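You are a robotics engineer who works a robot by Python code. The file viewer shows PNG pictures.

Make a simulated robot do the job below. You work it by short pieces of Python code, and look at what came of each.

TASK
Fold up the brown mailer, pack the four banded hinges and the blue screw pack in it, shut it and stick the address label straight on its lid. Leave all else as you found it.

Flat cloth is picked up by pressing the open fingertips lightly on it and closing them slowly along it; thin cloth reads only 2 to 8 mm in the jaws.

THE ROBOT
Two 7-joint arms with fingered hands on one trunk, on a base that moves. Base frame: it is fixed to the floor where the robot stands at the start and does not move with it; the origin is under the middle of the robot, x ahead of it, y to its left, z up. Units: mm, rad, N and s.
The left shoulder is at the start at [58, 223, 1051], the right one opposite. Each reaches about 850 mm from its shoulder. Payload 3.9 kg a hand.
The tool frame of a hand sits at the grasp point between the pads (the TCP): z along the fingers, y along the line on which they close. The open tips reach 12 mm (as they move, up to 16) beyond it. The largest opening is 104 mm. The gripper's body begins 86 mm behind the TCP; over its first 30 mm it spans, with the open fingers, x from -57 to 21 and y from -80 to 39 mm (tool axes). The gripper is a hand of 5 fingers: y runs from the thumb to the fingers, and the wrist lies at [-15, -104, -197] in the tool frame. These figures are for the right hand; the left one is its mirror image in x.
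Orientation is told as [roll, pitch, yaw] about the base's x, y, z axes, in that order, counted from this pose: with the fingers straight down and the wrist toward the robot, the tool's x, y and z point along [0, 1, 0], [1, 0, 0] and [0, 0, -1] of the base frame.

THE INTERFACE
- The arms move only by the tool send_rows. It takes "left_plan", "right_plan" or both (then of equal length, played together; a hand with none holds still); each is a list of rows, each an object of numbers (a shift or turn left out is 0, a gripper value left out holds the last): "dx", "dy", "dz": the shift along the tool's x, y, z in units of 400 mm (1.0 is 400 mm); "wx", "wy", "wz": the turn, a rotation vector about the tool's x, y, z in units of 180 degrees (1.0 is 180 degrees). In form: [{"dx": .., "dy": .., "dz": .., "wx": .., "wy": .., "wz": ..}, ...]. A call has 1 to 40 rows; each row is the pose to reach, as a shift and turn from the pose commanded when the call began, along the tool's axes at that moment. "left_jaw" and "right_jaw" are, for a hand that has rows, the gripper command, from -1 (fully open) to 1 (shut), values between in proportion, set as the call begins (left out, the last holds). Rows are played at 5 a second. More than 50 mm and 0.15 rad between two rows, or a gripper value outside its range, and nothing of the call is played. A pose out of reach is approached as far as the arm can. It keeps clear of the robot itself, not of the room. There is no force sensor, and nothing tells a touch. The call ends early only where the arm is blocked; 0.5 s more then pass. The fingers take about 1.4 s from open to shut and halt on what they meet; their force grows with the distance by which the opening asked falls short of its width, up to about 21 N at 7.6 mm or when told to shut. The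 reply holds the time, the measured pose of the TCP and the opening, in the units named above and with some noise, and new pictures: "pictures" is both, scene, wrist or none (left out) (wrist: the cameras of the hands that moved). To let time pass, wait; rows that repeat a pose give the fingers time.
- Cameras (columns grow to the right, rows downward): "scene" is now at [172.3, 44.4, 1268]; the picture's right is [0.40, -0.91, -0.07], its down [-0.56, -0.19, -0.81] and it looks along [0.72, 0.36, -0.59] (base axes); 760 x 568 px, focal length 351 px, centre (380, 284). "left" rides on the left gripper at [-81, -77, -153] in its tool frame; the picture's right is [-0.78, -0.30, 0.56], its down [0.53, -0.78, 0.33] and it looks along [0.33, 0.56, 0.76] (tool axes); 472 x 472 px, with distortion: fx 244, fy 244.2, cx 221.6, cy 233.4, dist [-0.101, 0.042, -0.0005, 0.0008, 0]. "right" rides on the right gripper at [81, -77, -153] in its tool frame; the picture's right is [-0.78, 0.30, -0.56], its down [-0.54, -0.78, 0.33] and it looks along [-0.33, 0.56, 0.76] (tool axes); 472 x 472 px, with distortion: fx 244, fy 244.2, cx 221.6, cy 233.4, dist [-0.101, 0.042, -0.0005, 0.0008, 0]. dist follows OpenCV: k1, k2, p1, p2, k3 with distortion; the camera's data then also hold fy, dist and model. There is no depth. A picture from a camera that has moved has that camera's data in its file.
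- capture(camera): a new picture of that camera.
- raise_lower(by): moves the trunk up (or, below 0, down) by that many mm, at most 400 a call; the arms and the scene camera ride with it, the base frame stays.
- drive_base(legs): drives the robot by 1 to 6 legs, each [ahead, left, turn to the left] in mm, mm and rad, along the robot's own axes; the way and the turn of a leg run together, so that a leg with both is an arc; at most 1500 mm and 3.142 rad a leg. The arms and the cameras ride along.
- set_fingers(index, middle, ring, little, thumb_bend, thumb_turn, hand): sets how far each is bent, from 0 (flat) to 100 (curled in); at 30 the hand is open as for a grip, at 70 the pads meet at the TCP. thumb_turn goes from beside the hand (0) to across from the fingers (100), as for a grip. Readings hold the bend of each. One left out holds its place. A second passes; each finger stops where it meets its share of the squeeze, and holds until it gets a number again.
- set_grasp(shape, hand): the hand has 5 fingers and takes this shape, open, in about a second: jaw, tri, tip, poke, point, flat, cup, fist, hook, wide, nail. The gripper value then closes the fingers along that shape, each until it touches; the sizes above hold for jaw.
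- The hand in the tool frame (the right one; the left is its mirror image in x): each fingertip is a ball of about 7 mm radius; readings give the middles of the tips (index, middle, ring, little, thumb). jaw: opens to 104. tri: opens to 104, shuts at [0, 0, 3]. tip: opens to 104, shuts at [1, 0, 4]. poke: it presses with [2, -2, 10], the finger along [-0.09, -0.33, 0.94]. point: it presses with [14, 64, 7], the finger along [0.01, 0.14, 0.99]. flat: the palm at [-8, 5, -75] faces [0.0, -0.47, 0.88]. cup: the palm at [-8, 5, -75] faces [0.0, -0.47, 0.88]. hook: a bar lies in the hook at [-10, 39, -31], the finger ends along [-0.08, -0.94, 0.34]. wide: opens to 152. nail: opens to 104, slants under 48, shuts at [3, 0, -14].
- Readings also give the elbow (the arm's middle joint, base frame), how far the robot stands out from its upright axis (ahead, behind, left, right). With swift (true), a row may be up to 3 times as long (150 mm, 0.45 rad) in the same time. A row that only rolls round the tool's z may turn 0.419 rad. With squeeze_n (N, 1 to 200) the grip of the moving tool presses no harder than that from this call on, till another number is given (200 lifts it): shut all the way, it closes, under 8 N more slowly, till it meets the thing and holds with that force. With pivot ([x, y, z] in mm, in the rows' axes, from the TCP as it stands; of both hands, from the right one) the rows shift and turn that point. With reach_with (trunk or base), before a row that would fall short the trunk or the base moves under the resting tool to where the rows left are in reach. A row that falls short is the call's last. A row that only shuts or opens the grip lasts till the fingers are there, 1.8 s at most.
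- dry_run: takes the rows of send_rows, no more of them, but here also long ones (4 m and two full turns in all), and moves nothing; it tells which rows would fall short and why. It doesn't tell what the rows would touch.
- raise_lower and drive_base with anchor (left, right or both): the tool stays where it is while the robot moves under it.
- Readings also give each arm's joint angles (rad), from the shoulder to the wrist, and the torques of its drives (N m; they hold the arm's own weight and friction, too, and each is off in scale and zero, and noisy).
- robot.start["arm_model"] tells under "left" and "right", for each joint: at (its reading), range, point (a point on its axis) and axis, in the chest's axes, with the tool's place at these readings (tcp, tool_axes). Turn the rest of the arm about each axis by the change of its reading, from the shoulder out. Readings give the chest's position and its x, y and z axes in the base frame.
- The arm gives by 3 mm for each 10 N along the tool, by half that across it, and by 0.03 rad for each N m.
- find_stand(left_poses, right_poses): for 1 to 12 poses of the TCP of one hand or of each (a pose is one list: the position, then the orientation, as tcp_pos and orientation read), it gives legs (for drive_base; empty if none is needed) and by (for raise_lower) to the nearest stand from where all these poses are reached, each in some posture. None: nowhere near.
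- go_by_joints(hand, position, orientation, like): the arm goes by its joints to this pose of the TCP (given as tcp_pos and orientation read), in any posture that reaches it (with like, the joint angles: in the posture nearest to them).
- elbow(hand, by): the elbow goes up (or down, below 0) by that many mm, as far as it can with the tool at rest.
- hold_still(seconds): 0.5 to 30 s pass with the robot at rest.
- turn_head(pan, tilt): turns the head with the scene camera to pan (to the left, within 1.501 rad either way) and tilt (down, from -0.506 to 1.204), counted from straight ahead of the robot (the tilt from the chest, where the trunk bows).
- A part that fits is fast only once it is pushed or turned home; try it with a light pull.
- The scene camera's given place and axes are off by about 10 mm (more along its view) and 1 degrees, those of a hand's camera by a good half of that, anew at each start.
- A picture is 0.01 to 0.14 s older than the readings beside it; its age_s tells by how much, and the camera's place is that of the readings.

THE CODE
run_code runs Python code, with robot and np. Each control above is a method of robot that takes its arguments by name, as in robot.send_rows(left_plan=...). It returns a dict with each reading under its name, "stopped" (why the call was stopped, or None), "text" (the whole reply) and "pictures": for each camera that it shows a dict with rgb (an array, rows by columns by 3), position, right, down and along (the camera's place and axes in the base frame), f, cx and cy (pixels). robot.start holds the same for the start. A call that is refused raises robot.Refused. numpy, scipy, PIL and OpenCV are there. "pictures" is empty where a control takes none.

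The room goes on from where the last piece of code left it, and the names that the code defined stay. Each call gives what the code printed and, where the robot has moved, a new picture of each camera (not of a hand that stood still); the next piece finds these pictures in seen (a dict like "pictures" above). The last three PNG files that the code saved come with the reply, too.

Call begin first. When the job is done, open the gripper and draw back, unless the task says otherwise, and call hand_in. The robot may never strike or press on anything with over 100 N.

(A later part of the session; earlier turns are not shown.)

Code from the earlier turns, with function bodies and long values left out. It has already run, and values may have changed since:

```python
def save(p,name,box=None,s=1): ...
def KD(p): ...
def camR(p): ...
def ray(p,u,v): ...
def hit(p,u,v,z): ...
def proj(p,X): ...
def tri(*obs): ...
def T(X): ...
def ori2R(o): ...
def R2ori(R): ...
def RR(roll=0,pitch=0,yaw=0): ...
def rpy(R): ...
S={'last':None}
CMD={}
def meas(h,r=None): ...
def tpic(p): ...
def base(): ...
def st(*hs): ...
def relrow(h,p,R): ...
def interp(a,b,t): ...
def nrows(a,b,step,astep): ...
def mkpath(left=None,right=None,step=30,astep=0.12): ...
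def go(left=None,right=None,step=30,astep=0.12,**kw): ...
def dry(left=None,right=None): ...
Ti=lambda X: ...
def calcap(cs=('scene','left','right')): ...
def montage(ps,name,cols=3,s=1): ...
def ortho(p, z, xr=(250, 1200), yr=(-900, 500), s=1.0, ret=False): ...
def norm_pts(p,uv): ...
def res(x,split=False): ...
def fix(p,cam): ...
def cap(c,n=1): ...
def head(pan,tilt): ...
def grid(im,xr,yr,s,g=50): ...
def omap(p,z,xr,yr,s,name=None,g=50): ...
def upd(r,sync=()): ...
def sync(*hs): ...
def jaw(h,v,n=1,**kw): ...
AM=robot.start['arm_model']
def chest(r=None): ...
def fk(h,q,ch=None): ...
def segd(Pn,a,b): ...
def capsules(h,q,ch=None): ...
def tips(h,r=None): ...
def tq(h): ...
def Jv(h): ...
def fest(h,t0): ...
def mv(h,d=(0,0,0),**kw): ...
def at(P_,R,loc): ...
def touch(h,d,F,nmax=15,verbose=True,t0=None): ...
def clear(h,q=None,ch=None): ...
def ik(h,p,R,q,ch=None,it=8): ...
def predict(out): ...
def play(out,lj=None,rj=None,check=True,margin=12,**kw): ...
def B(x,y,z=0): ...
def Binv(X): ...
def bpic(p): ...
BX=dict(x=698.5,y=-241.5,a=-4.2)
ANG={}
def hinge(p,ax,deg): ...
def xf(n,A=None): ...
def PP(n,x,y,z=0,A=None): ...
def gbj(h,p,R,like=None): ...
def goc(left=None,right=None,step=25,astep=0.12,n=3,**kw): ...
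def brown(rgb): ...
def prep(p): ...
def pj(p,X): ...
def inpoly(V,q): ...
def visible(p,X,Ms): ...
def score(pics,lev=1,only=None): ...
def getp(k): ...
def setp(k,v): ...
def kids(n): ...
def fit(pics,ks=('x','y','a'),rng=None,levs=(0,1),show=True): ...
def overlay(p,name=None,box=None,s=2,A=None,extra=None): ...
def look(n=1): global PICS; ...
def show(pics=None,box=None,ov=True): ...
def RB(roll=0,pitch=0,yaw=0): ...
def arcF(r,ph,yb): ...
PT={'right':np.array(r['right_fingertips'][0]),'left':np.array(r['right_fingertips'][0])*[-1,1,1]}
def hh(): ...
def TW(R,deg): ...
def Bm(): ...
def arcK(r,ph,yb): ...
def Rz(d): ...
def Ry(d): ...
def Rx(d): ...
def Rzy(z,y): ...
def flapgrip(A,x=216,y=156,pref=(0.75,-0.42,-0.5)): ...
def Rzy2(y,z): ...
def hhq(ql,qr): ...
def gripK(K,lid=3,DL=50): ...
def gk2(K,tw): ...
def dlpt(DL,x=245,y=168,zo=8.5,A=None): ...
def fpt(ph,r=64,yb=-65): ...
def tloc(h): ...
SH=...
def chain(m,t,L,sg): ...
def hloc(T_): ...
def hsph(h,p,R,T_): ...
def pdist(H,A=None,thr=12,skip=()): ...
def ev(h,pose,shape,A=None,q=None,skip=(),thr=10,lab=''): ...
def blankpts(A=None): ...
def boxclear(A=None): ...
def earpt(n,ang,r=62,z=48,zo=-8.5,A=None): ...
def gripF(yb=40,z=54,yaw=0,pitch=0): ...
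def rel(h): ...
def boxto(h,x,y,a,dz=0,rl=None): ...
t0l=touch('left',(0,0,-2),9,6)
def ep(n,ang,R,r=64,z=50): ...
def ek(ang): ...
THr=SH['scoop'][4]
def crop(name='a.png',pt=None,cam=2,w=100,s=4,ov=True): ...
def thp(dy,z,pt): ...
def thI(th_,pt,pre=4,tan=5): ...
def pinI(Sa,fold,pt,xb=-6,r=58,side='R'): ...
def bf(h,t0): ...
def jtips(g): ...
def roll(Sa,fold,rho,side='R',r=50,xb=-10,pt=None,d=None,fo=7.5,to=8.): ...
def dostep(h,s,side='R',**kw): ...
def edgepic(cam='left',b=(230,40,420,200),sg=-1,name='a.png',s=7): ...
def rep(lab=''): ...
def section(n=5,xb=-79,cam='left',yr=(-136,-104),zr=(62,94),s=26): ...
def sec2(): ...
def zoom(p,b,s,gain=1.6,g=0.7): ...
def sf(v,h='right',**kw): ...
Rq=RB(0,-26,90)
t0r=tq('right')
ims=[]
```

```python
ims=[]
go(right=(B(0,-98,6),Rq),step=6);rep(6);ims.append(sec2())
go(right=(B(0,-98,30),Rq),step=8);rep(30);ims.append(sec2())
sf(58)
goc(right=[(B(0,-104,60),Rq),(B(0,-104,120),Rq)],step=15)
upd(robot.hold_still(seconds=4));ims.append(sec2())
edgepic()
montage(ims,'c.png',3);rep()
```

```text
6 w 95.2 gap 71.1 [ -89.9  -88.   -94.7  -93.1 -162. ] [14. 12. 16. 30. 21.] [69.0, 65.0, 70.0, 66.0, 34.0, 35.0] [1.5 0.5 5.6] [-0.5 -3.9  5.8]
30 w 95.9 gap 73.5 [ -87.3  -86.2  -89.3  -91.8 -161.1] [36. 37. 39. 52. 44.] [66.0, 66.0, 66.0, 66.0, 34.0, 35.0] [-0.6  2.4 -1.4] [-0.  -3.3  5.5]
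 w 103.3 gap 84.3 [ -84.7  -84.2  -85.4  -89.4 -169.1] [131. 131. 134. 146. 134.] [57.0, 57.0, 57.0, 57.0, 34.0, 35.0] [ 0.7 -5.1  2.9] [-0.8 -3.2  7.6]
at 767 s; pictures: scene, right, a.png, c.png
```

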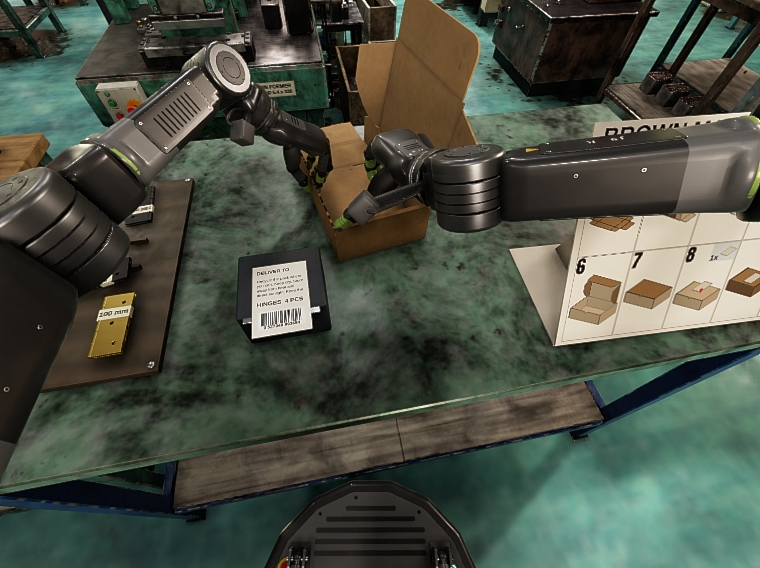

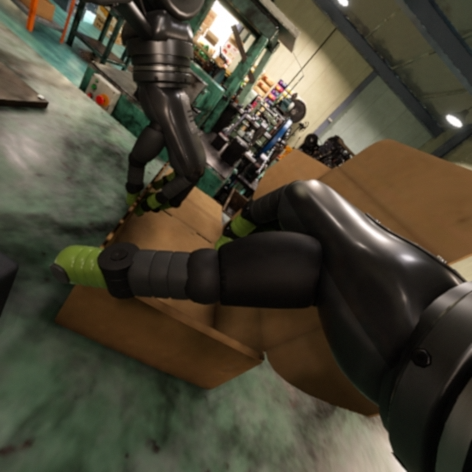

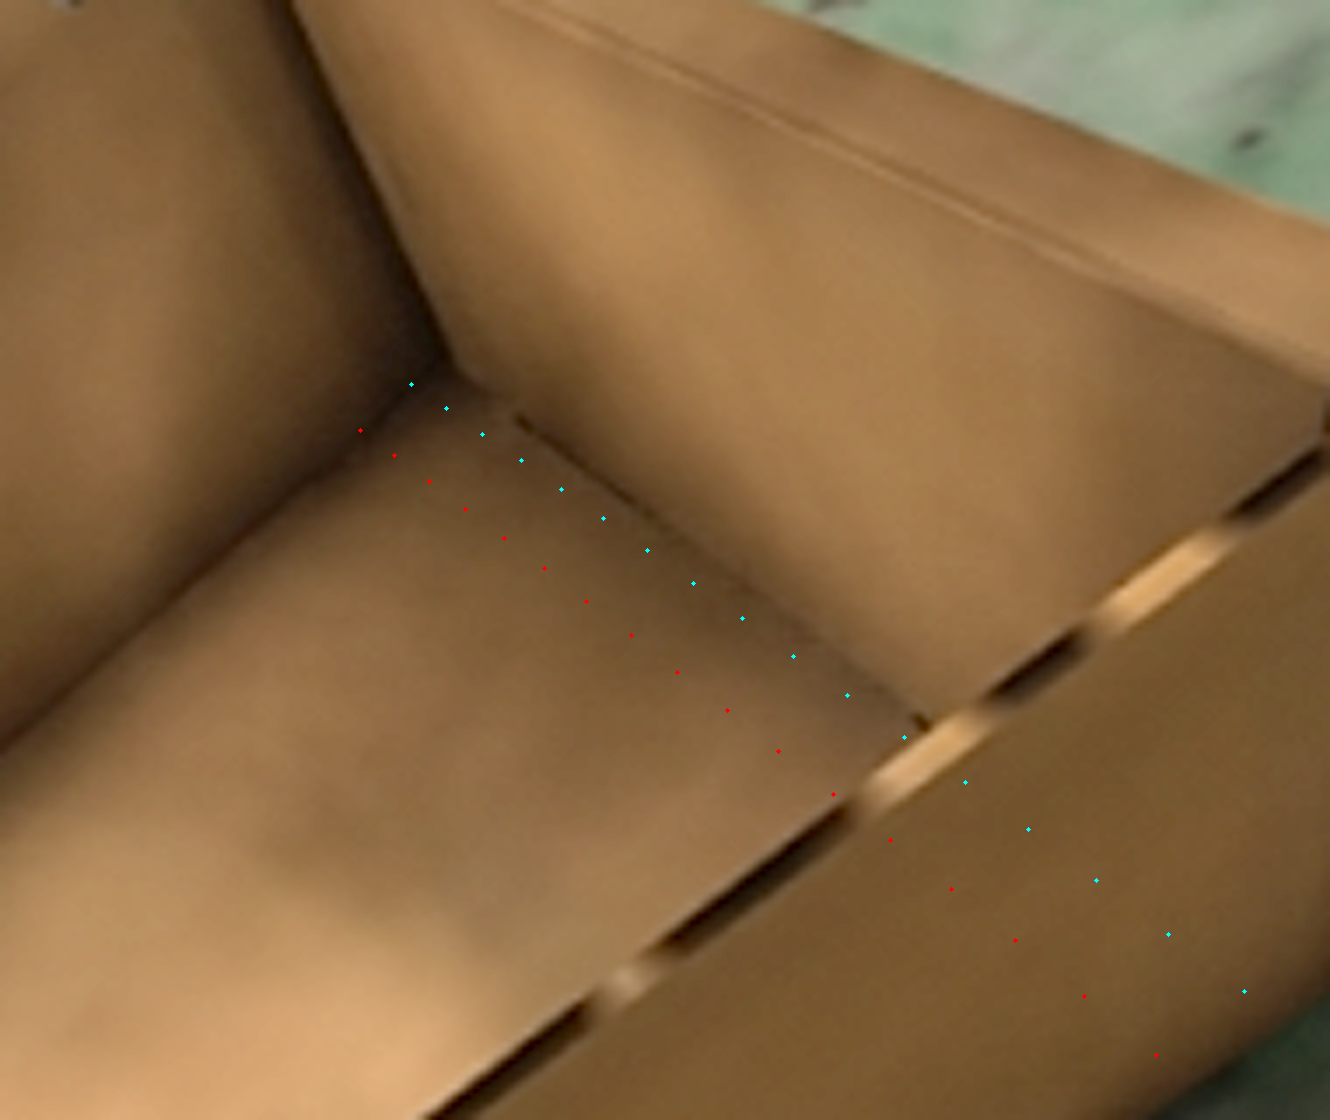

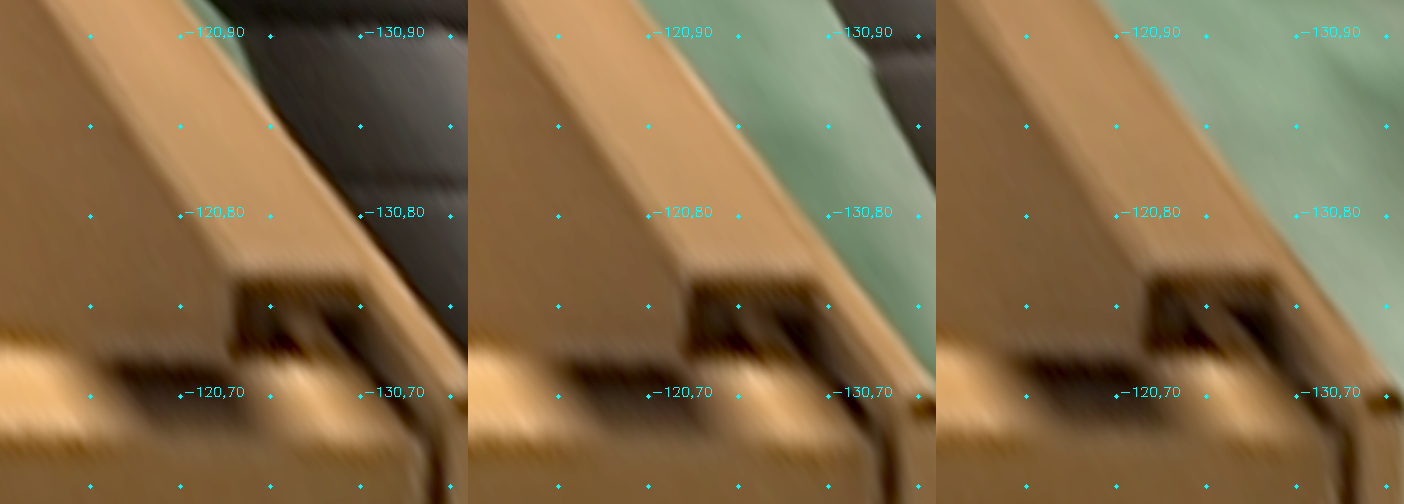

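```python
ANG.update(SR=90,TR=90,IR=90,eFR=90,eKR=90)
goc(right=[(np.array([480,-275,975.]),Rq)],step=20)
upd(robot.set_grasp(shape='jaw',hand='right'),())
look(2);fit(PICS,('x','y','a','F','K','lid','DL'));show();st();print(boxclear(),rel('left')[0].round(1),rpy(rel('left')[1]).round(1))
```

```text
{'x': 682.0, 'y': -204.3, 'a': -79.7, 'F': 87.5, 'K': 84.2, 'lid': -3.1, 'DL': 45.9} 510.7
left: p=[ 697.6 -120.6  845.8] rpy=[  0.1   0.1 -83.9] err=[-0.1  0.4  3.4] rot=[ 0.1 -0.1 -0. ] w=0.1 elbow=[ 429.  118. 1035.]
    q [1.569, 0.272, -1.269, 0.632, 1.817, -1.246, -1.021] bend [70.0, 71.0, 72.0, 72.0, 69.0, 100.0]
right: p=[ 478.8 -273.8  977. ] rpy=[  0.1 -26.   11.7] err=[-1.2  1.2  2. ] rot=[0.1 0.1 0. ] w=103.3 elbow=[ 181. -594. 1175.]
    q [2.185, 0.84, -1.965, 2.325, 0.628, -0.963, 1.531] bend [32.0, 30.0, 30.0, 32.0, 33.0, 96.0]
  t 770.5 base (array([ 10.801, -98.08 ]), -0.19499999999999995) chest [  23. -101. 1080.] [-197.0, 194.0]
{'card': 97, 'disp': 33, 'tray': 210, 'xmax': 976} [-79.1  30.4  44. ] [ 0.   0.  -4.2]
at 770 s; pictures: scene, right, a.png, b.png
```

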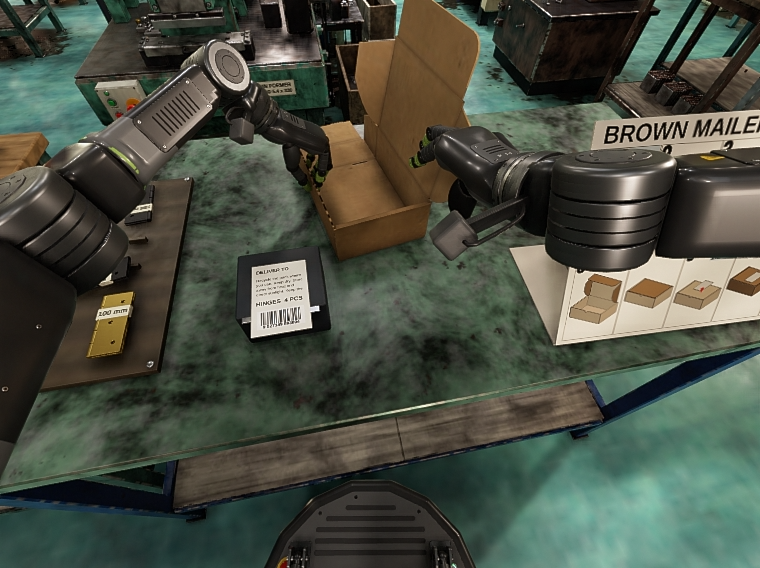

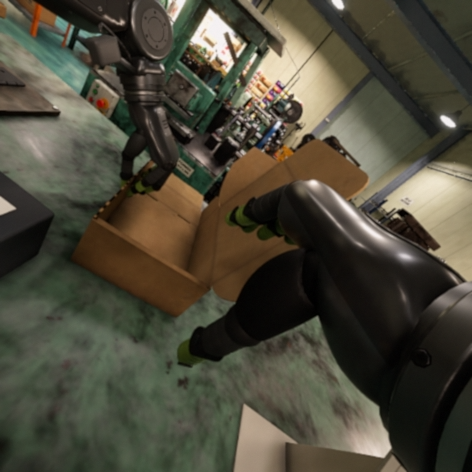

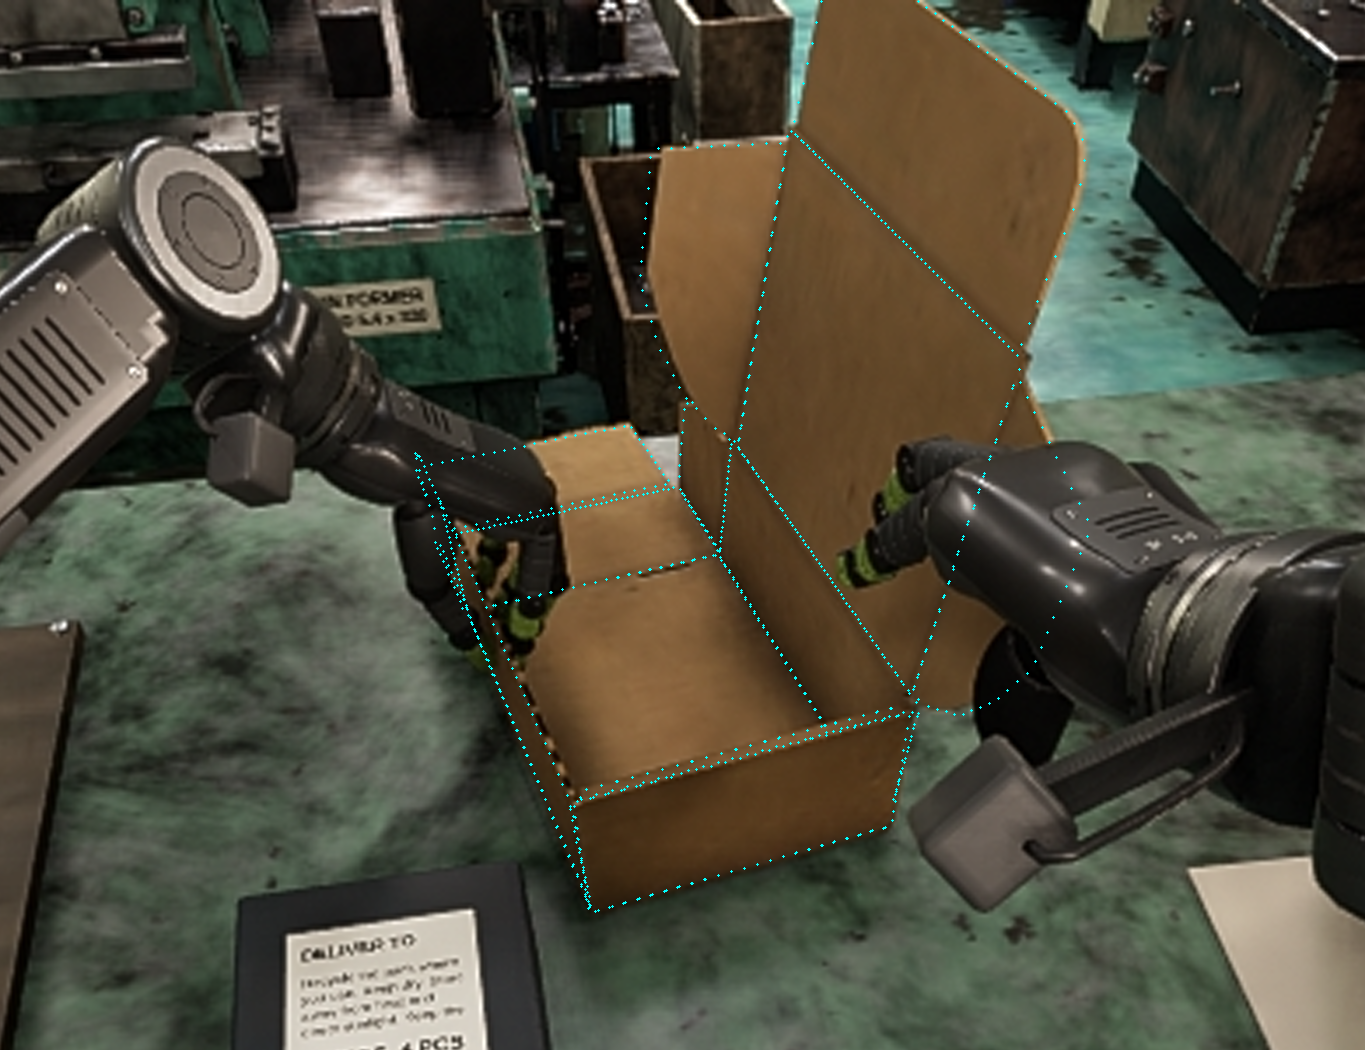

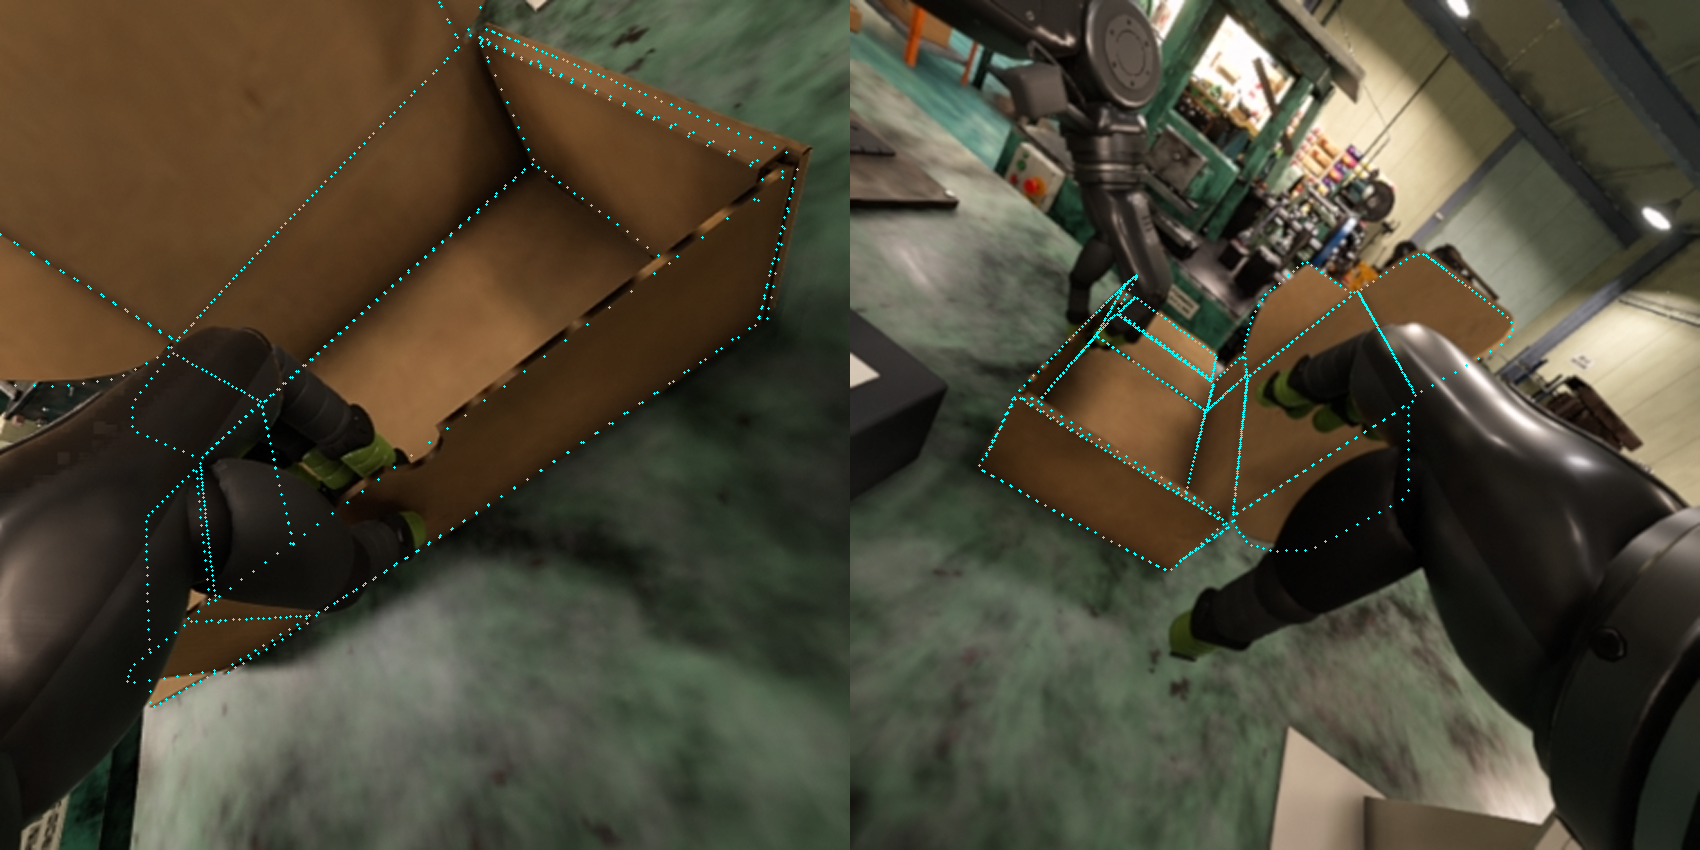

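```python
THl=THr*[-1,1,1];PL=PT['left']
def thL(th_,pt,pre=4,tan=5,xb=3.7):
    t=np.radians(th_);d=np.radians(pt+18);e=np.array([-206.5-78*np.cos(t),1.5+78*np.sin(t)])
    o=np.array([-5*np.cos(d)+6.5*np.sin(d),5*np.sin(d)+6.5*np.cos(d)])
    c=e+o+pre*np.array([np.cos(t),-np.sin(t)])+tan*np.array([np.sin(t),np.cos(t)])
    return at(B(xb,-c[0],c[1]),RB(0,pt,-90),THl)
def margin(h,q): rg=np.array(AM[h]['range']);return round(float(np.minimum(q-rg[:,0],rg[:,1]-q).min()),2)
BXs=dict(BX);ANGs=dict(ANG)
qL0=[1.571,0.276,-1.269,0.634,1.815,-1.246,-1.018]
def tryplace(x,y,a,ch=None):
    BX.update(x=x,y=y,a=a);print('==',x,y,a,boxclear())
    qr,e=ik('right',*gripF(-40,52),S['last']['right_joint angles'],ch,it=80);print('  R',round(e,3),qr.round(1),clear('right',qr,ch))
    q=np.array([1.3,0.8,-1.0,1.4,1.5,-1.2,-0.5])
    P=[('earF',at(earpt('eFL',-11,64,50),RB(0,-16,-80),PL)),('earF135',at(earpt('eFL',135,64,50),RB(0,-16,-80),PL)),('earK',at(earpt('eKL',-9,66,48),RB(0,-20,-60),PL)),('earK134',at(earpt('eKL',134,66,48),RB(0,-20,-72),PL)),
       ('scoop',at(B(0,303,9),RB(0,0,-90),THl)),('th50',thL(52,-5)),('pin0',pinI(0,50,-25,side='L')[0]),('pin90',pinI(89,38,21,side='L')[0]),('roll0',roll(42,50,0,'L',pt=-45,d=72)[0]),('roll90',roll(89,90,61,'L')[0]),('roll170',roll(89,170,33,'L')[0]),('palm',(B(0,98,10),RB(0,-26,-90)))]
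    for n,g in P:
        q,e=ik('left',*g,q,ch,it=80);print('  ',n,g[0].round(),round(e,3),q.round(1),clear('left',q,ch),margin('left',q),hhq(q,qr))
for w in [(700,-225,8),(725,-225,25),(735,-215,40)]: tryplace(*w)
BX.update(BXs)
```

```text
== 700 -225 8 {'card': 145, 'disp': 66, 'tray': 52, 'xmax': 842}
  R 0.0 [ 2.   0.3 -2.1  1.4  1.4 -0.7  0.9] [ 33 123  96]
   earF [566.   4. 832.] 0.0 [ 1.   1.  -0.9  1.7  1.7 -0.9 -0.7] [463  27  58] 0.79 188
   earF135 [651. -86. 835.] 0.0 [ 1.2  0.6 -0.9  1.3  1.6 -1.  -0.7] [414  52  44] 1.03 144
   earK [753.  29. 824.] 0.0 [ 1.2  0.7 -0.8  1.   1.7 -0.9 -0.8] [527 104  35] 0.96 245
   earK134 [708. -79. 832.] 0.0 [ 1.2  0.6 -0.9  1.1  1.6 -0.9 -0.7] [441  61  41] 0.97 160
   scoop [662.  49. 793.] 0.0 [ 1.3  0.7 -1.   1.   1.7 -1.3 -1.1] [526 110  28] 0.69 252
   th50 [673.  -3. 856.] 0.0 [ 1.4  0.6 -0.9  1.   1.7 -1.3 -1. ] [477 124  84] 0.66 202
   pin0 [660.  20. 848.] 0.0 [ 1.1  0.7 -0.7  1.1  2.  -1.3 -1.2] [518 124  43] 0.76 238
   pin90 [ 682. -137.  933.] 0.008 [ 1.8 -0.1 -1.2  0.1  1.5 -1.6 -1. ] [315 170 171] 0.07 71
   roll0 [659.  -8. 884.] 2.991 [ 2.4 -0.4 -1.2  0.   1.5 -2.  -3. ] [279 279 269] 0.0 166
   roll90 [ 676. -123.  879.] 2.782 [ 2.4 -0.4 -1.2  0.   1.6 -2.  -3. ] [255 275 269] 0.0 142
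   roll170 [ 674. -109.  836.] 2.296 [ 2.2 -0.4 -1.1  0.   1.7 -1.6 -2.6] [181 255 269] 0.0 80
   palm [ 686. -128.  808.] 3.285 [ 2.6 -0.4 -1.5  0.   1.4 -2.  -3. ] [380 291 269] 0.0 267
== 725 -225 25 {'card': 198, 'disp': 14, 'tray': 55, 'xmax': 901}
  R 0.0 [ 1.9  0.3 -2.1  1.1  2.  -0.6  0. ] [ -4 159  96]
   earF [530. -45. 832.] 0.0 [ 1.   1.  -1.   2.1  1.1 -0.8  0.2] [406  -9  66] 0.46 189
   earF135 [ 637. -106.  835.] 0.0 [ 1.2  0.7 -1.   1.6  1.2 -0.8 -0. ] [369  51  44] 0.93 144
   earK [701.  34. 824.] 0.0 [ 1.1  0.9 -0.9  1.5  1.1 -0.7  0.1] [474  49  37] 0.99 245
   earK134 [690. -83. 832.] 0.001 [ 1.2  0.7 -1.   1.5  1.1 -0.7 -0. ] [389  43  38] 1.06 160
   scoop [609.  26. 793.] 0.001 [ 1.2  0.9 -1.1  1.5  1.5 -1.  -0.5] [487  59  37] 0.96 252
   th50 [634. -20. 856.] 0.0 [ 1.3  0.8 -1.   1.5  1.5 -1.1 -0.4] [448  95  83] 0.91 202
   pin0 [615.  -3. 848.] 0.0 [ 1.   1.  -0.8  1.6  1.8 -0.7 -0.7] [479  67  51] 0.89 238
   pin90 [ 682. -146.  933.] 0.001 [ 1.8 -0.  -1.2  0.3  1.4 -1.5 -0.6] [285 163 171] 0.3 72
   roll0 [623. -30. 884.] 0.0 [ 0.8  0.9 -0.6  1.6  2.1 -0.6 -1.1] [471  71  14] 0.73 229
   roll90 [ 672. -134.  879.] 0.0 [ 1.3  0.6 -1.1  1.4  1.7 -0.7 -0.6] [381  72  67] 1.05 134
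   roll170 [ 666. -122.  836.] 0.0 [ 1.5  0.5 -1.3  1.1  1.6 -1.  -0.4] [348  87  80] 0.88 111
   palm [ 684. -136.  808.] 0.0 [ 1.2  0.6 -1.1  1.2  1.8 -0.6 -0.8] [397  15  30] 0.98 140
== 735 -215 40 {'card': 230, 'disp': 0, 'tray': 69, 'xmax': 936}
  R 0.0 [ 1.8  0.2 -1.9  0.6  2.2 -0.9 -0.6] [-17 188  96]
   earF [500. -92. 832.] 0.0 [ 1.   0.9 -1.   2.2  0.6 -1.1  0.8] [341 -11  47] 0.28 188
   earF135 [ 620. -123.  835.] 0.0 [ 1.2  0.7 -1.1  1.8  0.7 -0.9  0.5] [313  32  37] 0.76 144
   earK [645.  29. 824.] 0.0 [ 1.   1.  -0.9  1.9  0.5 -0.9  0.8] [419  32  45] 0.64 245
   earK134 [665. -87. 832.] 0.002 [ 1.1  0.7 -1.   1.7  0.6 -0.9  0.6] [341  33  32] 0.83 160
   scoop [558.  -3. 793.] 0.0 [ 1.2  1.  -1.1  1.9  1.2 -1.   0.2] [423   3  37] 0.65 252
   th50 [595. -41. 856.] 0.0 [ 1.3  0.9 -1.1  1.8  1.2 -1.   0.2] [396  58  89] 0.74 202
   pin0 [571. -29. 848.] 0.0 [ 1.   1.1 -1.   2.   1.  -0.5  0.2] [437  17  63] 0.52 238
   pin90 [ 673. -150.  933.] 0.001 [ 1.7  0.1 -1.2  0.6  1.4 -1.5 -0.2] [263 158 171] 0.48 72
   roll0 [586. -53. 884.] 0.002 [ 0.8  1.  -0.9  2.   0.7 -0.2  0.4] [430  27  47] 0.53 229
   roll90 [ 660. -141.  879.] 0.0 [ 1.3  0.7 -1.2  1.6  1.  -0.6  0.3] [339  68  71] 0.91 134
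   roll170 [ 651. -131.  836.] 0.0 [ 1.5  0.5 -1.4  1.3  1.3 -1.   0.1] [306  82  80] 0.92 111
   palm [ 672. -140.  808.] 0.0 [ 1.2  0.7 -1.3  1.5  1.  -0.4  0.2] [349   2  39] 1.04 140
at 770 s; pictures: none, as the robot has not moved
```

```python
def nullscan(h,g,q0,ch=None,n=14):
    out=[]
    for sgn in (1,-1):
        q,e=ik(h,*g,q0,ch,it=80)
        pv=None
        for k in range(n):
            pc,Rc,pts,ax=fk(h,q,ch);J=np.r_[np.cross(ax,pc-pts).T/300,ax.T];v=np.linalg.svd(J)[2][-1]
            v=v*sgn*np.sign(v[2]) if pv is None else v*np.sign(v@pv);pv=v
            q,e=ik(h,*g,q+0.25*v,ch,it=30)
            if e>0.01: break
            out.append((q.copy(),fk(h,q,ch)[2][3]))
    out.sort(key=lambda t:t[0][2])
    return out
def tryplace(x,y,a,ch=None):
    BX.update(x=x,y=y,a=a);print('==',x,y,a,boxclear())
    qr,e=ik('right',*gripF(-30,52),S['last']['right_joint angles'],ch,it=80)
    for q,el in nullscan('right',gripF(-30,52),qr,ch,8)[::2]: print('  R',q.round(1),el.round(),clear('right',q,ch))
    P=[('earF',at(earpt('eFL',-11,64,50),RB(0,-10,-80),PL)),('earK',at(earpt('eKL',-9,66,48),RB(0,-20,-60),PL)),
       ('scoop',at(B(0,303,9),RB(0,0,-90),THl)),('th88',thL(88,14)),('pin90',pinI(89,42,14,side='L')[0]),('roll0',roll(42,50,0,'L',pt=-45,d=72)[0]),('roll90',roll(89,90,61,'L')[0]),('roll170',roll(89,170,33,'L')[0]),('palm',(B(0,98,10),RB(0,-26,-90)))]
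    for n,g in P:
        q,e=ik('left',*g,np.array([1.2,0.7,-1.0,1.3,1.6,-1.0,-0.6]),ch,it=80);print('  ',n,g[0].round(),round(e,3),q.round(1),clear('left',q,ch),margin('left',q),hhq(q,qr))
for w in [(700,-230,15),(705,-215,16)]: tryplace(*w)
BX.update(BXs);print(chest())
```

```text
== 700 -230 15 {'card': 153, 'disp': 34, 'tray': 55, 'xmax': 852}
  R [ 2.2  0.2 -2.6  1.4  2.  -0.3  0.6] [ 299. -425. 1215.] [ 52 132  96]
  R [ 2.2  0.2 -2.6  1.4  2.  -0.3  0.6] [ 299. -425. 1215.] [ 52 132  96]
  R [ 2.2  0.2 -2.6  1.4  2.  -0.3  0.6] [ 299. -425. 1215.] [ 52 132  96]
  R [ 2.2  0.2 -2.5  1.4  1.9 -0.4  0.6] [ 298. -441. 1204.] [ 45 132  95]
  R [ 1.9  0.4 -2.   1.4  1.5 -0.7  0.7] [ 295. -494. 1136.] [ 14 132  95]
  R [ 1.7  0.5 -1.7  1.4  1.3 -0.9  0.6] [ 293. -509. 1079.] [  1 132  95]
  R [ 1.5  0.4 -1.3  1.4  1.1 -1.1  0.5] [ 290. -505. 1020.] [ -7 132  95]
  R [ 1.3  0.4 -1.   1.4  0.9 -1.3  0.4] [ 287. -482.  965.] [-13 132  95]
   earF [538. -18. 838.] 0.0 [ 1.1  1.  -1.   1.9  1.5 -0.9 -0.2] [427   6  80] 0.6 171
   earK [722.  29. 824.] 0.0 [ 1.1  0.8 -0.9  1.3  1.5 -0.7 -0.4] [500  71  37] 1.21 236
   scoop [629.  37. 793.] 0.0 [ 1.2  0.8 -1.   1.3  1.7 -1.2 -0.8] [504  82  36] 0.83 245
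   th88 [657. -52. 861.] 0.0 [ 1.5  0.5 -1.2  1.1  1.5 -1.4 -0.6] [394 126 103] 0.59 133
   pin90 [ 672. -148.  931.] 0.001 [ 1.7  0.1 -1.2  0.7  1.5 -1.5 -0.6] [308 154 172] 0.53 73
   roll0 [633. -20. 884.] 0.0 [ 0.9  0.8 -0.6  1.4  2.2 -0.9 -1.3] [488  94   6] 0.63 221
   roll90 [ 663. -131.  879.] 0.0 [ 1.2  0.6 -0.9  1.2  1.8 -0.9 -0.8] [382  74  42] 0.96 129
   roll170 [ 660. -119.  836.] 0.0 [ 1.4  0.4 -1.1  1.1  1.5 -1.2 -0.6] [368  87  80] 0.81 102
   palm [ 675. -135.  808.] 0.0 [ 1.1  0.5 -0.9  1.1  1.8 -0.9 -1. ] [403  21  13] 0.88 132
== 705 -215 16 {'card': 167, 'disp': 38, 'tray': 40, 'xmax': 860}
  R [ 2.2  0.1 -2.6  1.3  2.1 -0.3  0.5] [ 304. -413. 1213.] [ 62 125  96]
  R [ 2.2  0.1 -2.6  1.3  2.1 -0.3  0.5] [ 304. -413. 1213.] [ 62 125  96]
  R [ 2.2  0.1 -2.6  1.3  2.1 -0.3  0.5] [ 304. -413. 1213.] [ 62 125  96]
  R [ 2.2  0.2 -2.5  1.3  1.9 -0.4  0.6] [ 304. -432. 1200.] [ 53 125  96]
  R [ 1.9  0.4 -2.   1.3  1.5 -0.7  0.6] [ 302. -482. 1134.] [ 20 125  96]
  R [ 1.7  0.4 -1.7  1.3  1.3 -0.9  0.6] [ 300. -497. 1078.] [  5 125  96]
  R [ 1.5  0.4 -1.3  1.3  1.1 -1.1  0.5] [ 297. -493. 1020.] [ -4 125  96]
  R [ 1.3  0.3 -1.   1.3  0.9 -1.3  0.4] [ 293. -470.  965.] [-15 125  96]
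   earF [540.  -6. 838.] 0.0 [ 1.1  1.1 -1.   1.9  1.5 -0.9 -0.2] [439   8  80] 0.6 171
   earK [722.  44. 824.] 0.0 [ 1.1  0.8 -0.9  1.3  1.5 -0.7 -0.4] [512  79  29] 1.2 236
   scoop [630.  51. 793.] 0.0 [ 1.2  0.8 -1.   1.3  1.7 -1.2 -0.8] [516  91  26] 0.83 245
   th88 [659. -38. 861.] 0.0 [ 1.5  0.5 -1.2  1.1  1.5 -1.4 -0.6] [407 126 103] 0.58 133
   pin90 [ 675. -133.  931.] 0.0 [ 1.7  0.2 -1.2  0.7  1.5 -1.5 -0.6] [322 157 172] 0.52 73
   roll0 [635.  -6. 884.] 0.0 [ 0.9  0.8 -0.6  1.4  2.2 -0.9 -1.3] [500  99   8] 0.61 221
   roll90 [ 666. -117.  879.] 0.002 [ 1.2  0.6 -0.9  1.3  1.8 -0.9 -0.8] [395  74  43] 0.99 128
   roll170 [ 663. -104.  836.] 0.0 [ 1.4  0.5 -1.1  1.1  1.5 -1.2 -0.6] [381  88  80] 0.81 102
   palm [ 678. -121.  808.] 0.0 [ 1.1  0.5 -0.9  1.1  1.8 -0.9 -1. ] [416  23  13] 0.91 132
(array([  22.669, -101.15 , 1080.1  ]), array([[ 0.973,  0.189,  0.135],
       [-0.187,  0.982, -0.027],
       [-0.138,  0.001,  0.99 ]]))
at 770 s; pictures: none, as the robot has not moved
```

```python
ANG['DL']=41
mv('left',(0,0,4));print(bf('left',t0l))
RL=rel('left');RL=(RL[0]+[-1.5,0,0],RB(0,0,-BX['a']));print(RL[0],rpy(RL[1]))
WAY=[(692,-200,-70),(705,-195,-50),(710,-195,-30),(708,-200,-12),(700,-208,4)]
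q=None
for w in WAY:
    BX.update(x=w[0],y=w[1],a=w[2]);print(boxclear());q=ev('left',boxto('left',*w,rl=RL),'shut',q=q,skip=(0,1,2,3,4,10,11,12,13,14));print(hhq(q,S['last']['right_joint angles']),pdist(hsph('right',*CMD['right'],SH['open']),thr=30))
BX.update(BXs)
```

```text
[ 0.6 -1.6  1.1]
[-80.632  30.442  47.972] [0. 0. 0.]
{'card': 87, 'disp': 49, 'tray': 175, 'xmax': 986}
 left [ 693. -114.  846.] e0.000 [ 1.6  0.4 -1.3  0.9  1.7 -1.1 -0.6] [374 108  91] {}
207 {}
{'card': 125, 'disp': 90, 'tray': 89, 'xmax': 971}
 left [ 676. -114.  846.] e0.002 [ 1.6  0.5 -1.5  1.2  1.4 -0.9  0. ] [329  97  91] {}
159 {}
{'card': 186, 'disp': 115, 'tray': 31, 'xmax': 917}
 left [ 655. -128.  846.] e0.000 [ 1.6  0.5 -1.6  1.4  1.1 -1.   0.7] [271  90  91] {}
103 {}
{'card': 162, 'disp': 113, 'tray': 25, 'xmax': 855}
 left [ 635. -153.  846.] e0.000 [ 1.7  0.4 -1.6  1.5  0.9 -1.2  1.2] [213  75  91] {}
55 {}
{'card': 152, 'disp': 80, 'tray': 38, 'xmax': 836}
 left [ 617. -183.  846.] e0.002 [ 1.7  0.3 -1.6  1.4  0.9 -1.5  1.5] [162  69  91] {}
32 {}
at 771 s; pictures: scene
```

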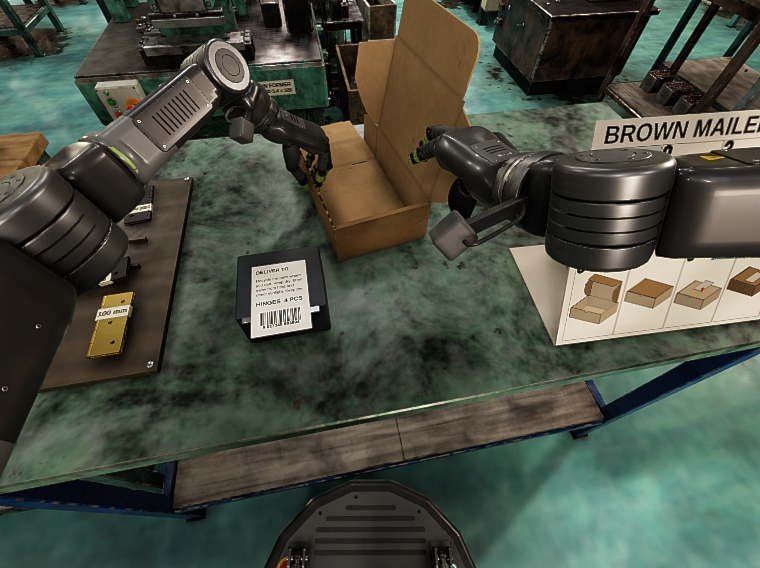

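```python
for w in [(692,-200,-68),(703,-198,-50),(706,-202,-30),(704,-208,-10)]:
    goc(left=boxto('left',*w,rl=RL),step=12,astep=0.06,n=8);BX.update(x=w[0],y=w[1],a=w[2]-3)
    look();fit(PICS,('x','y','a','F'),{'a':(w[2]-12,w[2]+3)});print(boxclear(),fest('left',t0l).round(1),hh(),clear('left'))
fit(PICS,('x','y','a','F','K','lid','DL'))
show();st()
```

```text
{'x': 697.8, 'y': -199.0, 'a': -63.5, 'F': 88.1} 517.1
{'card': 92, 'disp': 65, 'tray': 151, 'xmax': 986} [-2.5 -0.8  0.2] 200 [366 107  93]
{'x': 707.1, 'y': -196.2, 'a': -45.3, 'F': 88.9} 479.6
{'card': 140, 'disp': 101, 'tray': 70, 'xmax': 961} [-4.2 -0.   0.2] 155 [324  98  93]
{'x': 710.5, 'y': -197.6, 'a': -25.4, 'F': 88.1} 439.7
{'card': 179, 'disp': 119, 'tray': 28, 'xmax': 900} [-6.5  0.5  1.1] 95 [262  89  93]
{'x': 706.5, 'y': -201.3, 'a': -5.2, 'F': 88.4} 448.6
{'card': 158, 'disp': 107, 'tray': 30, 'xmax': 844} [-5.4 -0.8 -0.2] 44 [199  75  93]
{'x': 706.0, 'y': -200.7, 'a': -5.2, 'F': 88.7, 'K': 81.3, 'lid': 0.8, 'DL': 40.2} 458.6
left: p=[ 630.4 -163.2  849. ] rpy=[ -0.3   0.1 -10. ] err=[0.6 0.8 2.6] rot=[-0.3  0.2 -0. ] w=0.1 elbow=[ 427.  157. 1050.]
    q [1.635, 0.391, -1.555, 1.494, 0.908, -1.288, 1.213] bend [70.0, 71.0, 72.0, 72.0, 68.0, 100.0]
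right: p=[ 478.1 -275.8  976.4] rpy=[  0.1 -26.   11.7] err=[-1.9 -0.8  1.4] rot=[0.1 0.1 0. ] w=102.4 elbow=[ 178. -592. 1177.]
    q [2.194, 0.838, -1.979, 2.325, 0.623, -0.958, 1.539] bend [30.0, 30.0, 30.0, 32.0, 30.0, 97.0]
  t 777.8 base (array([ 10.801, -98.08 ]), -0.19499999999999995) chest [  24. -101. 1080.] [-197.0, 194.0]
at 778 s; pictures: scene, left, a.png, b.png
```

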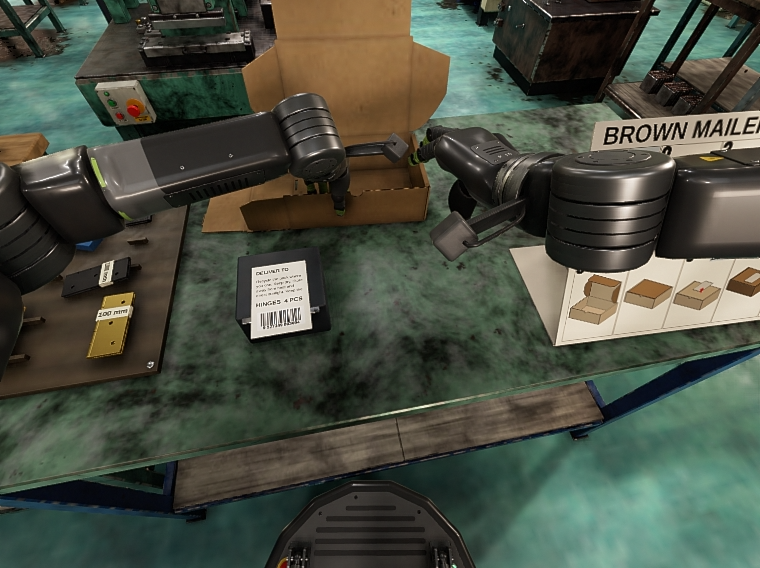

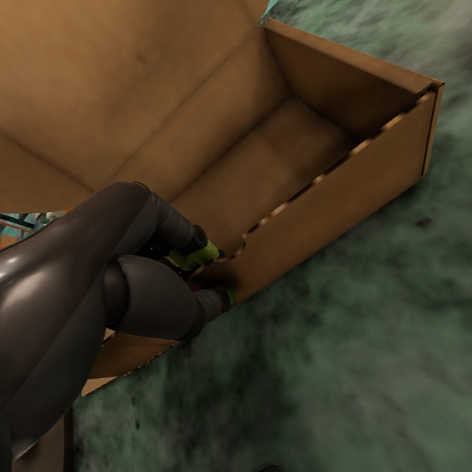

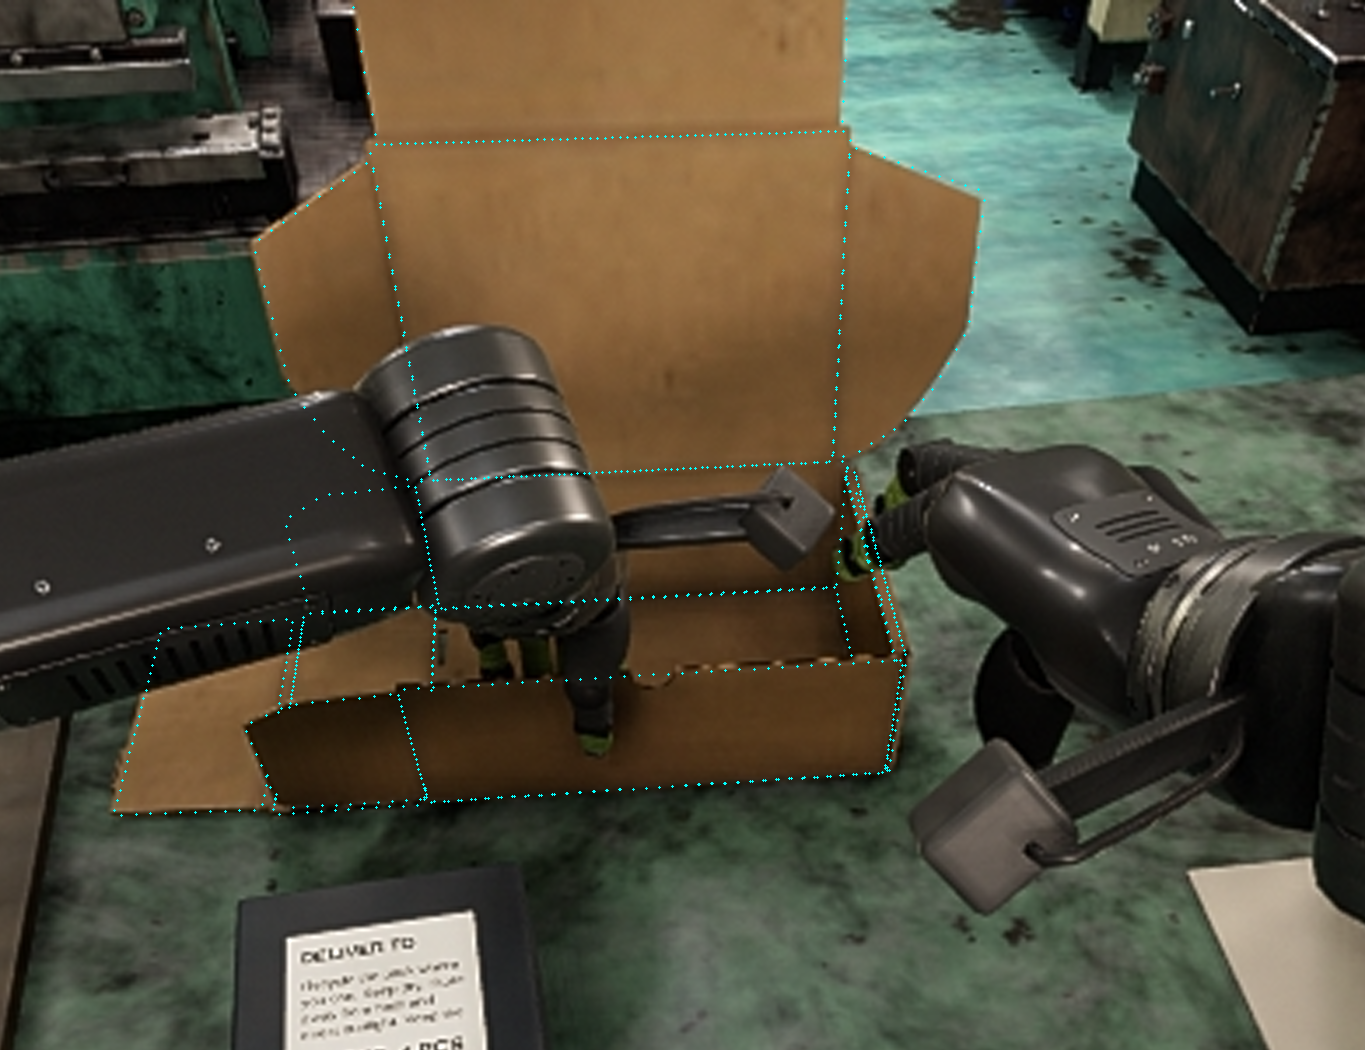

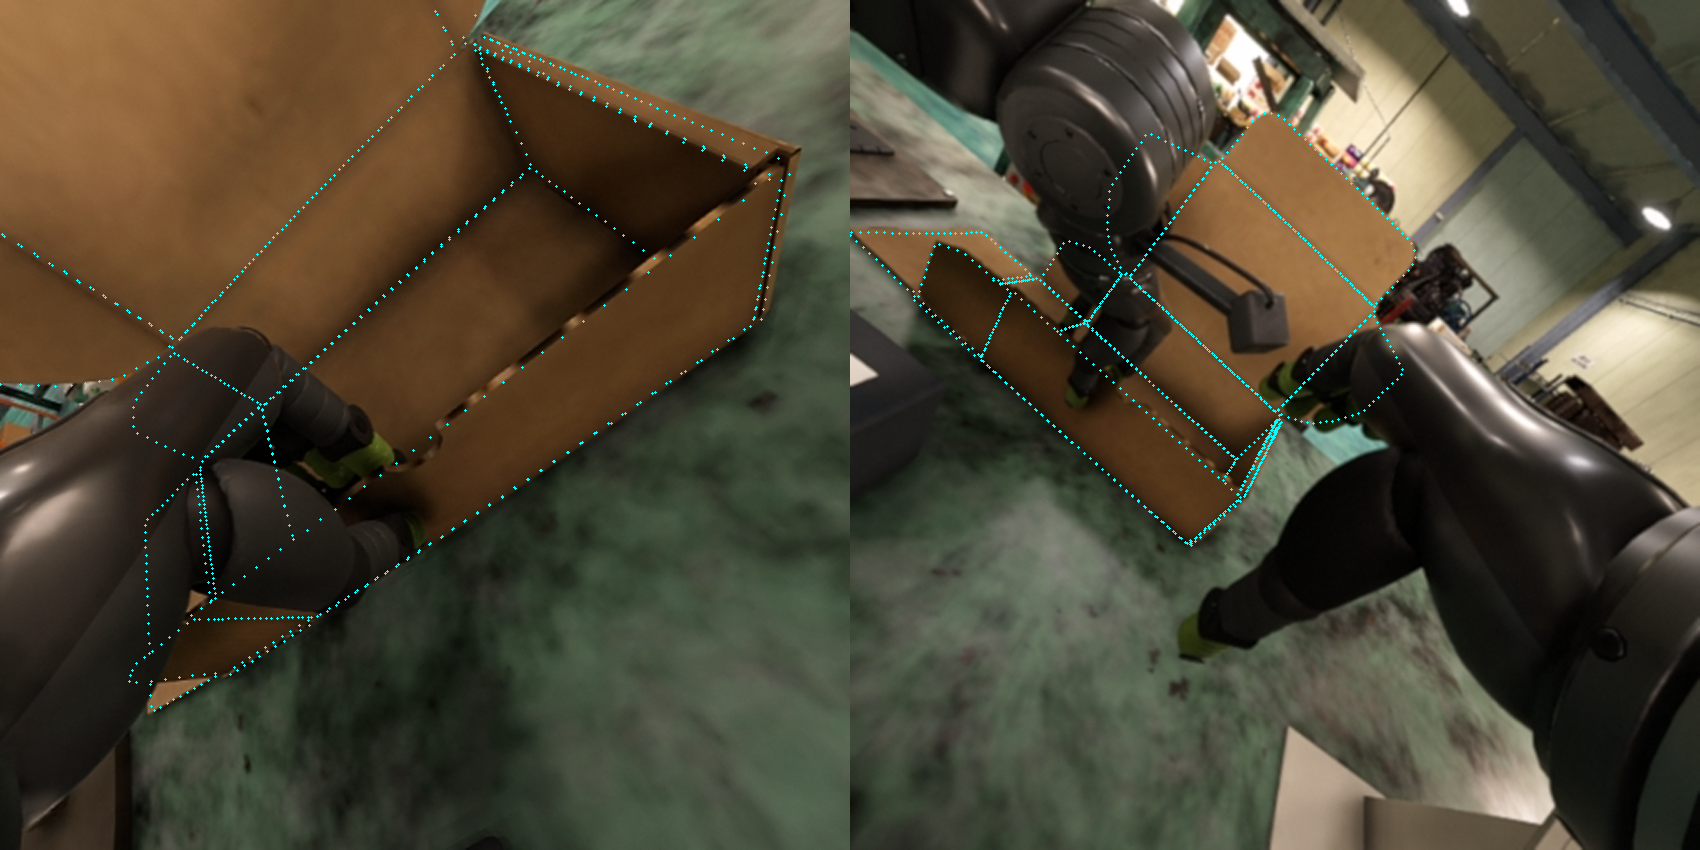

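```python
jaw('left',0.1,4)
goc(left=[(CMD['left'][0]+[0,0,60],None),(np.array([585,20,960.]),RR(0,0,-45))],step=25)
look();fit(PICS,('x','y','a','F','K','lid'))
g=gripF(-32,52,yaw=4)
path=[(g[0]+[-30,0,90],g[1]),(g[0]+[0,0,55],g[1])]
q=None
for w in mkpath(right=path,step=40)['right']: q=ev('right',w,jtips(0.1),q=q)
show()
```

```text
{'x': 705.6, 'y': -200.1, 'a': -5.3, 'F': 87.3, 'K': 81.8, 'lid': 0.7} 584.9
 right [ 502. -265.  968.] e0.000 [ 2.2  0.7 -2.   2.2  0.8 -1.   1.5] [114 193 207] {}
 right [ 524. -255.  962.] e0.000 [ 2.2  0.6 -2.   2.1  0.9 -1.   1.5] [122 182 202] {}
 right [ 545. -245.  955.] e0.000 [ 2.2  0.5 -2.   1.9  1.1 -1.   1.4] [122 171 197] {}
 right [ 567. -234.  948.] e0.000 [ 2.2  0.4 -2.   1.7  1.2 -1.   1.3] [118 163 192] {}
 right [ 589. -224.  941.] e0.000 [ 2.1  0.3 -2.   1.6  1.4 -1.   1.2] [111 159 186] {}
 right [ 604. -224.  924.] e0.000 [ 2.1  0.3 -2.   1.5  1.4 -1.   1.2] [ 96 152 168] {}
 right [ 619. -224.  906.] e0.000 [ 2.1  0.2 -2.   1.4  1.4 -1.   1.2] [ 81 148 150] {}
at 784 s; pictures: scene, left, a.png, b.png
```

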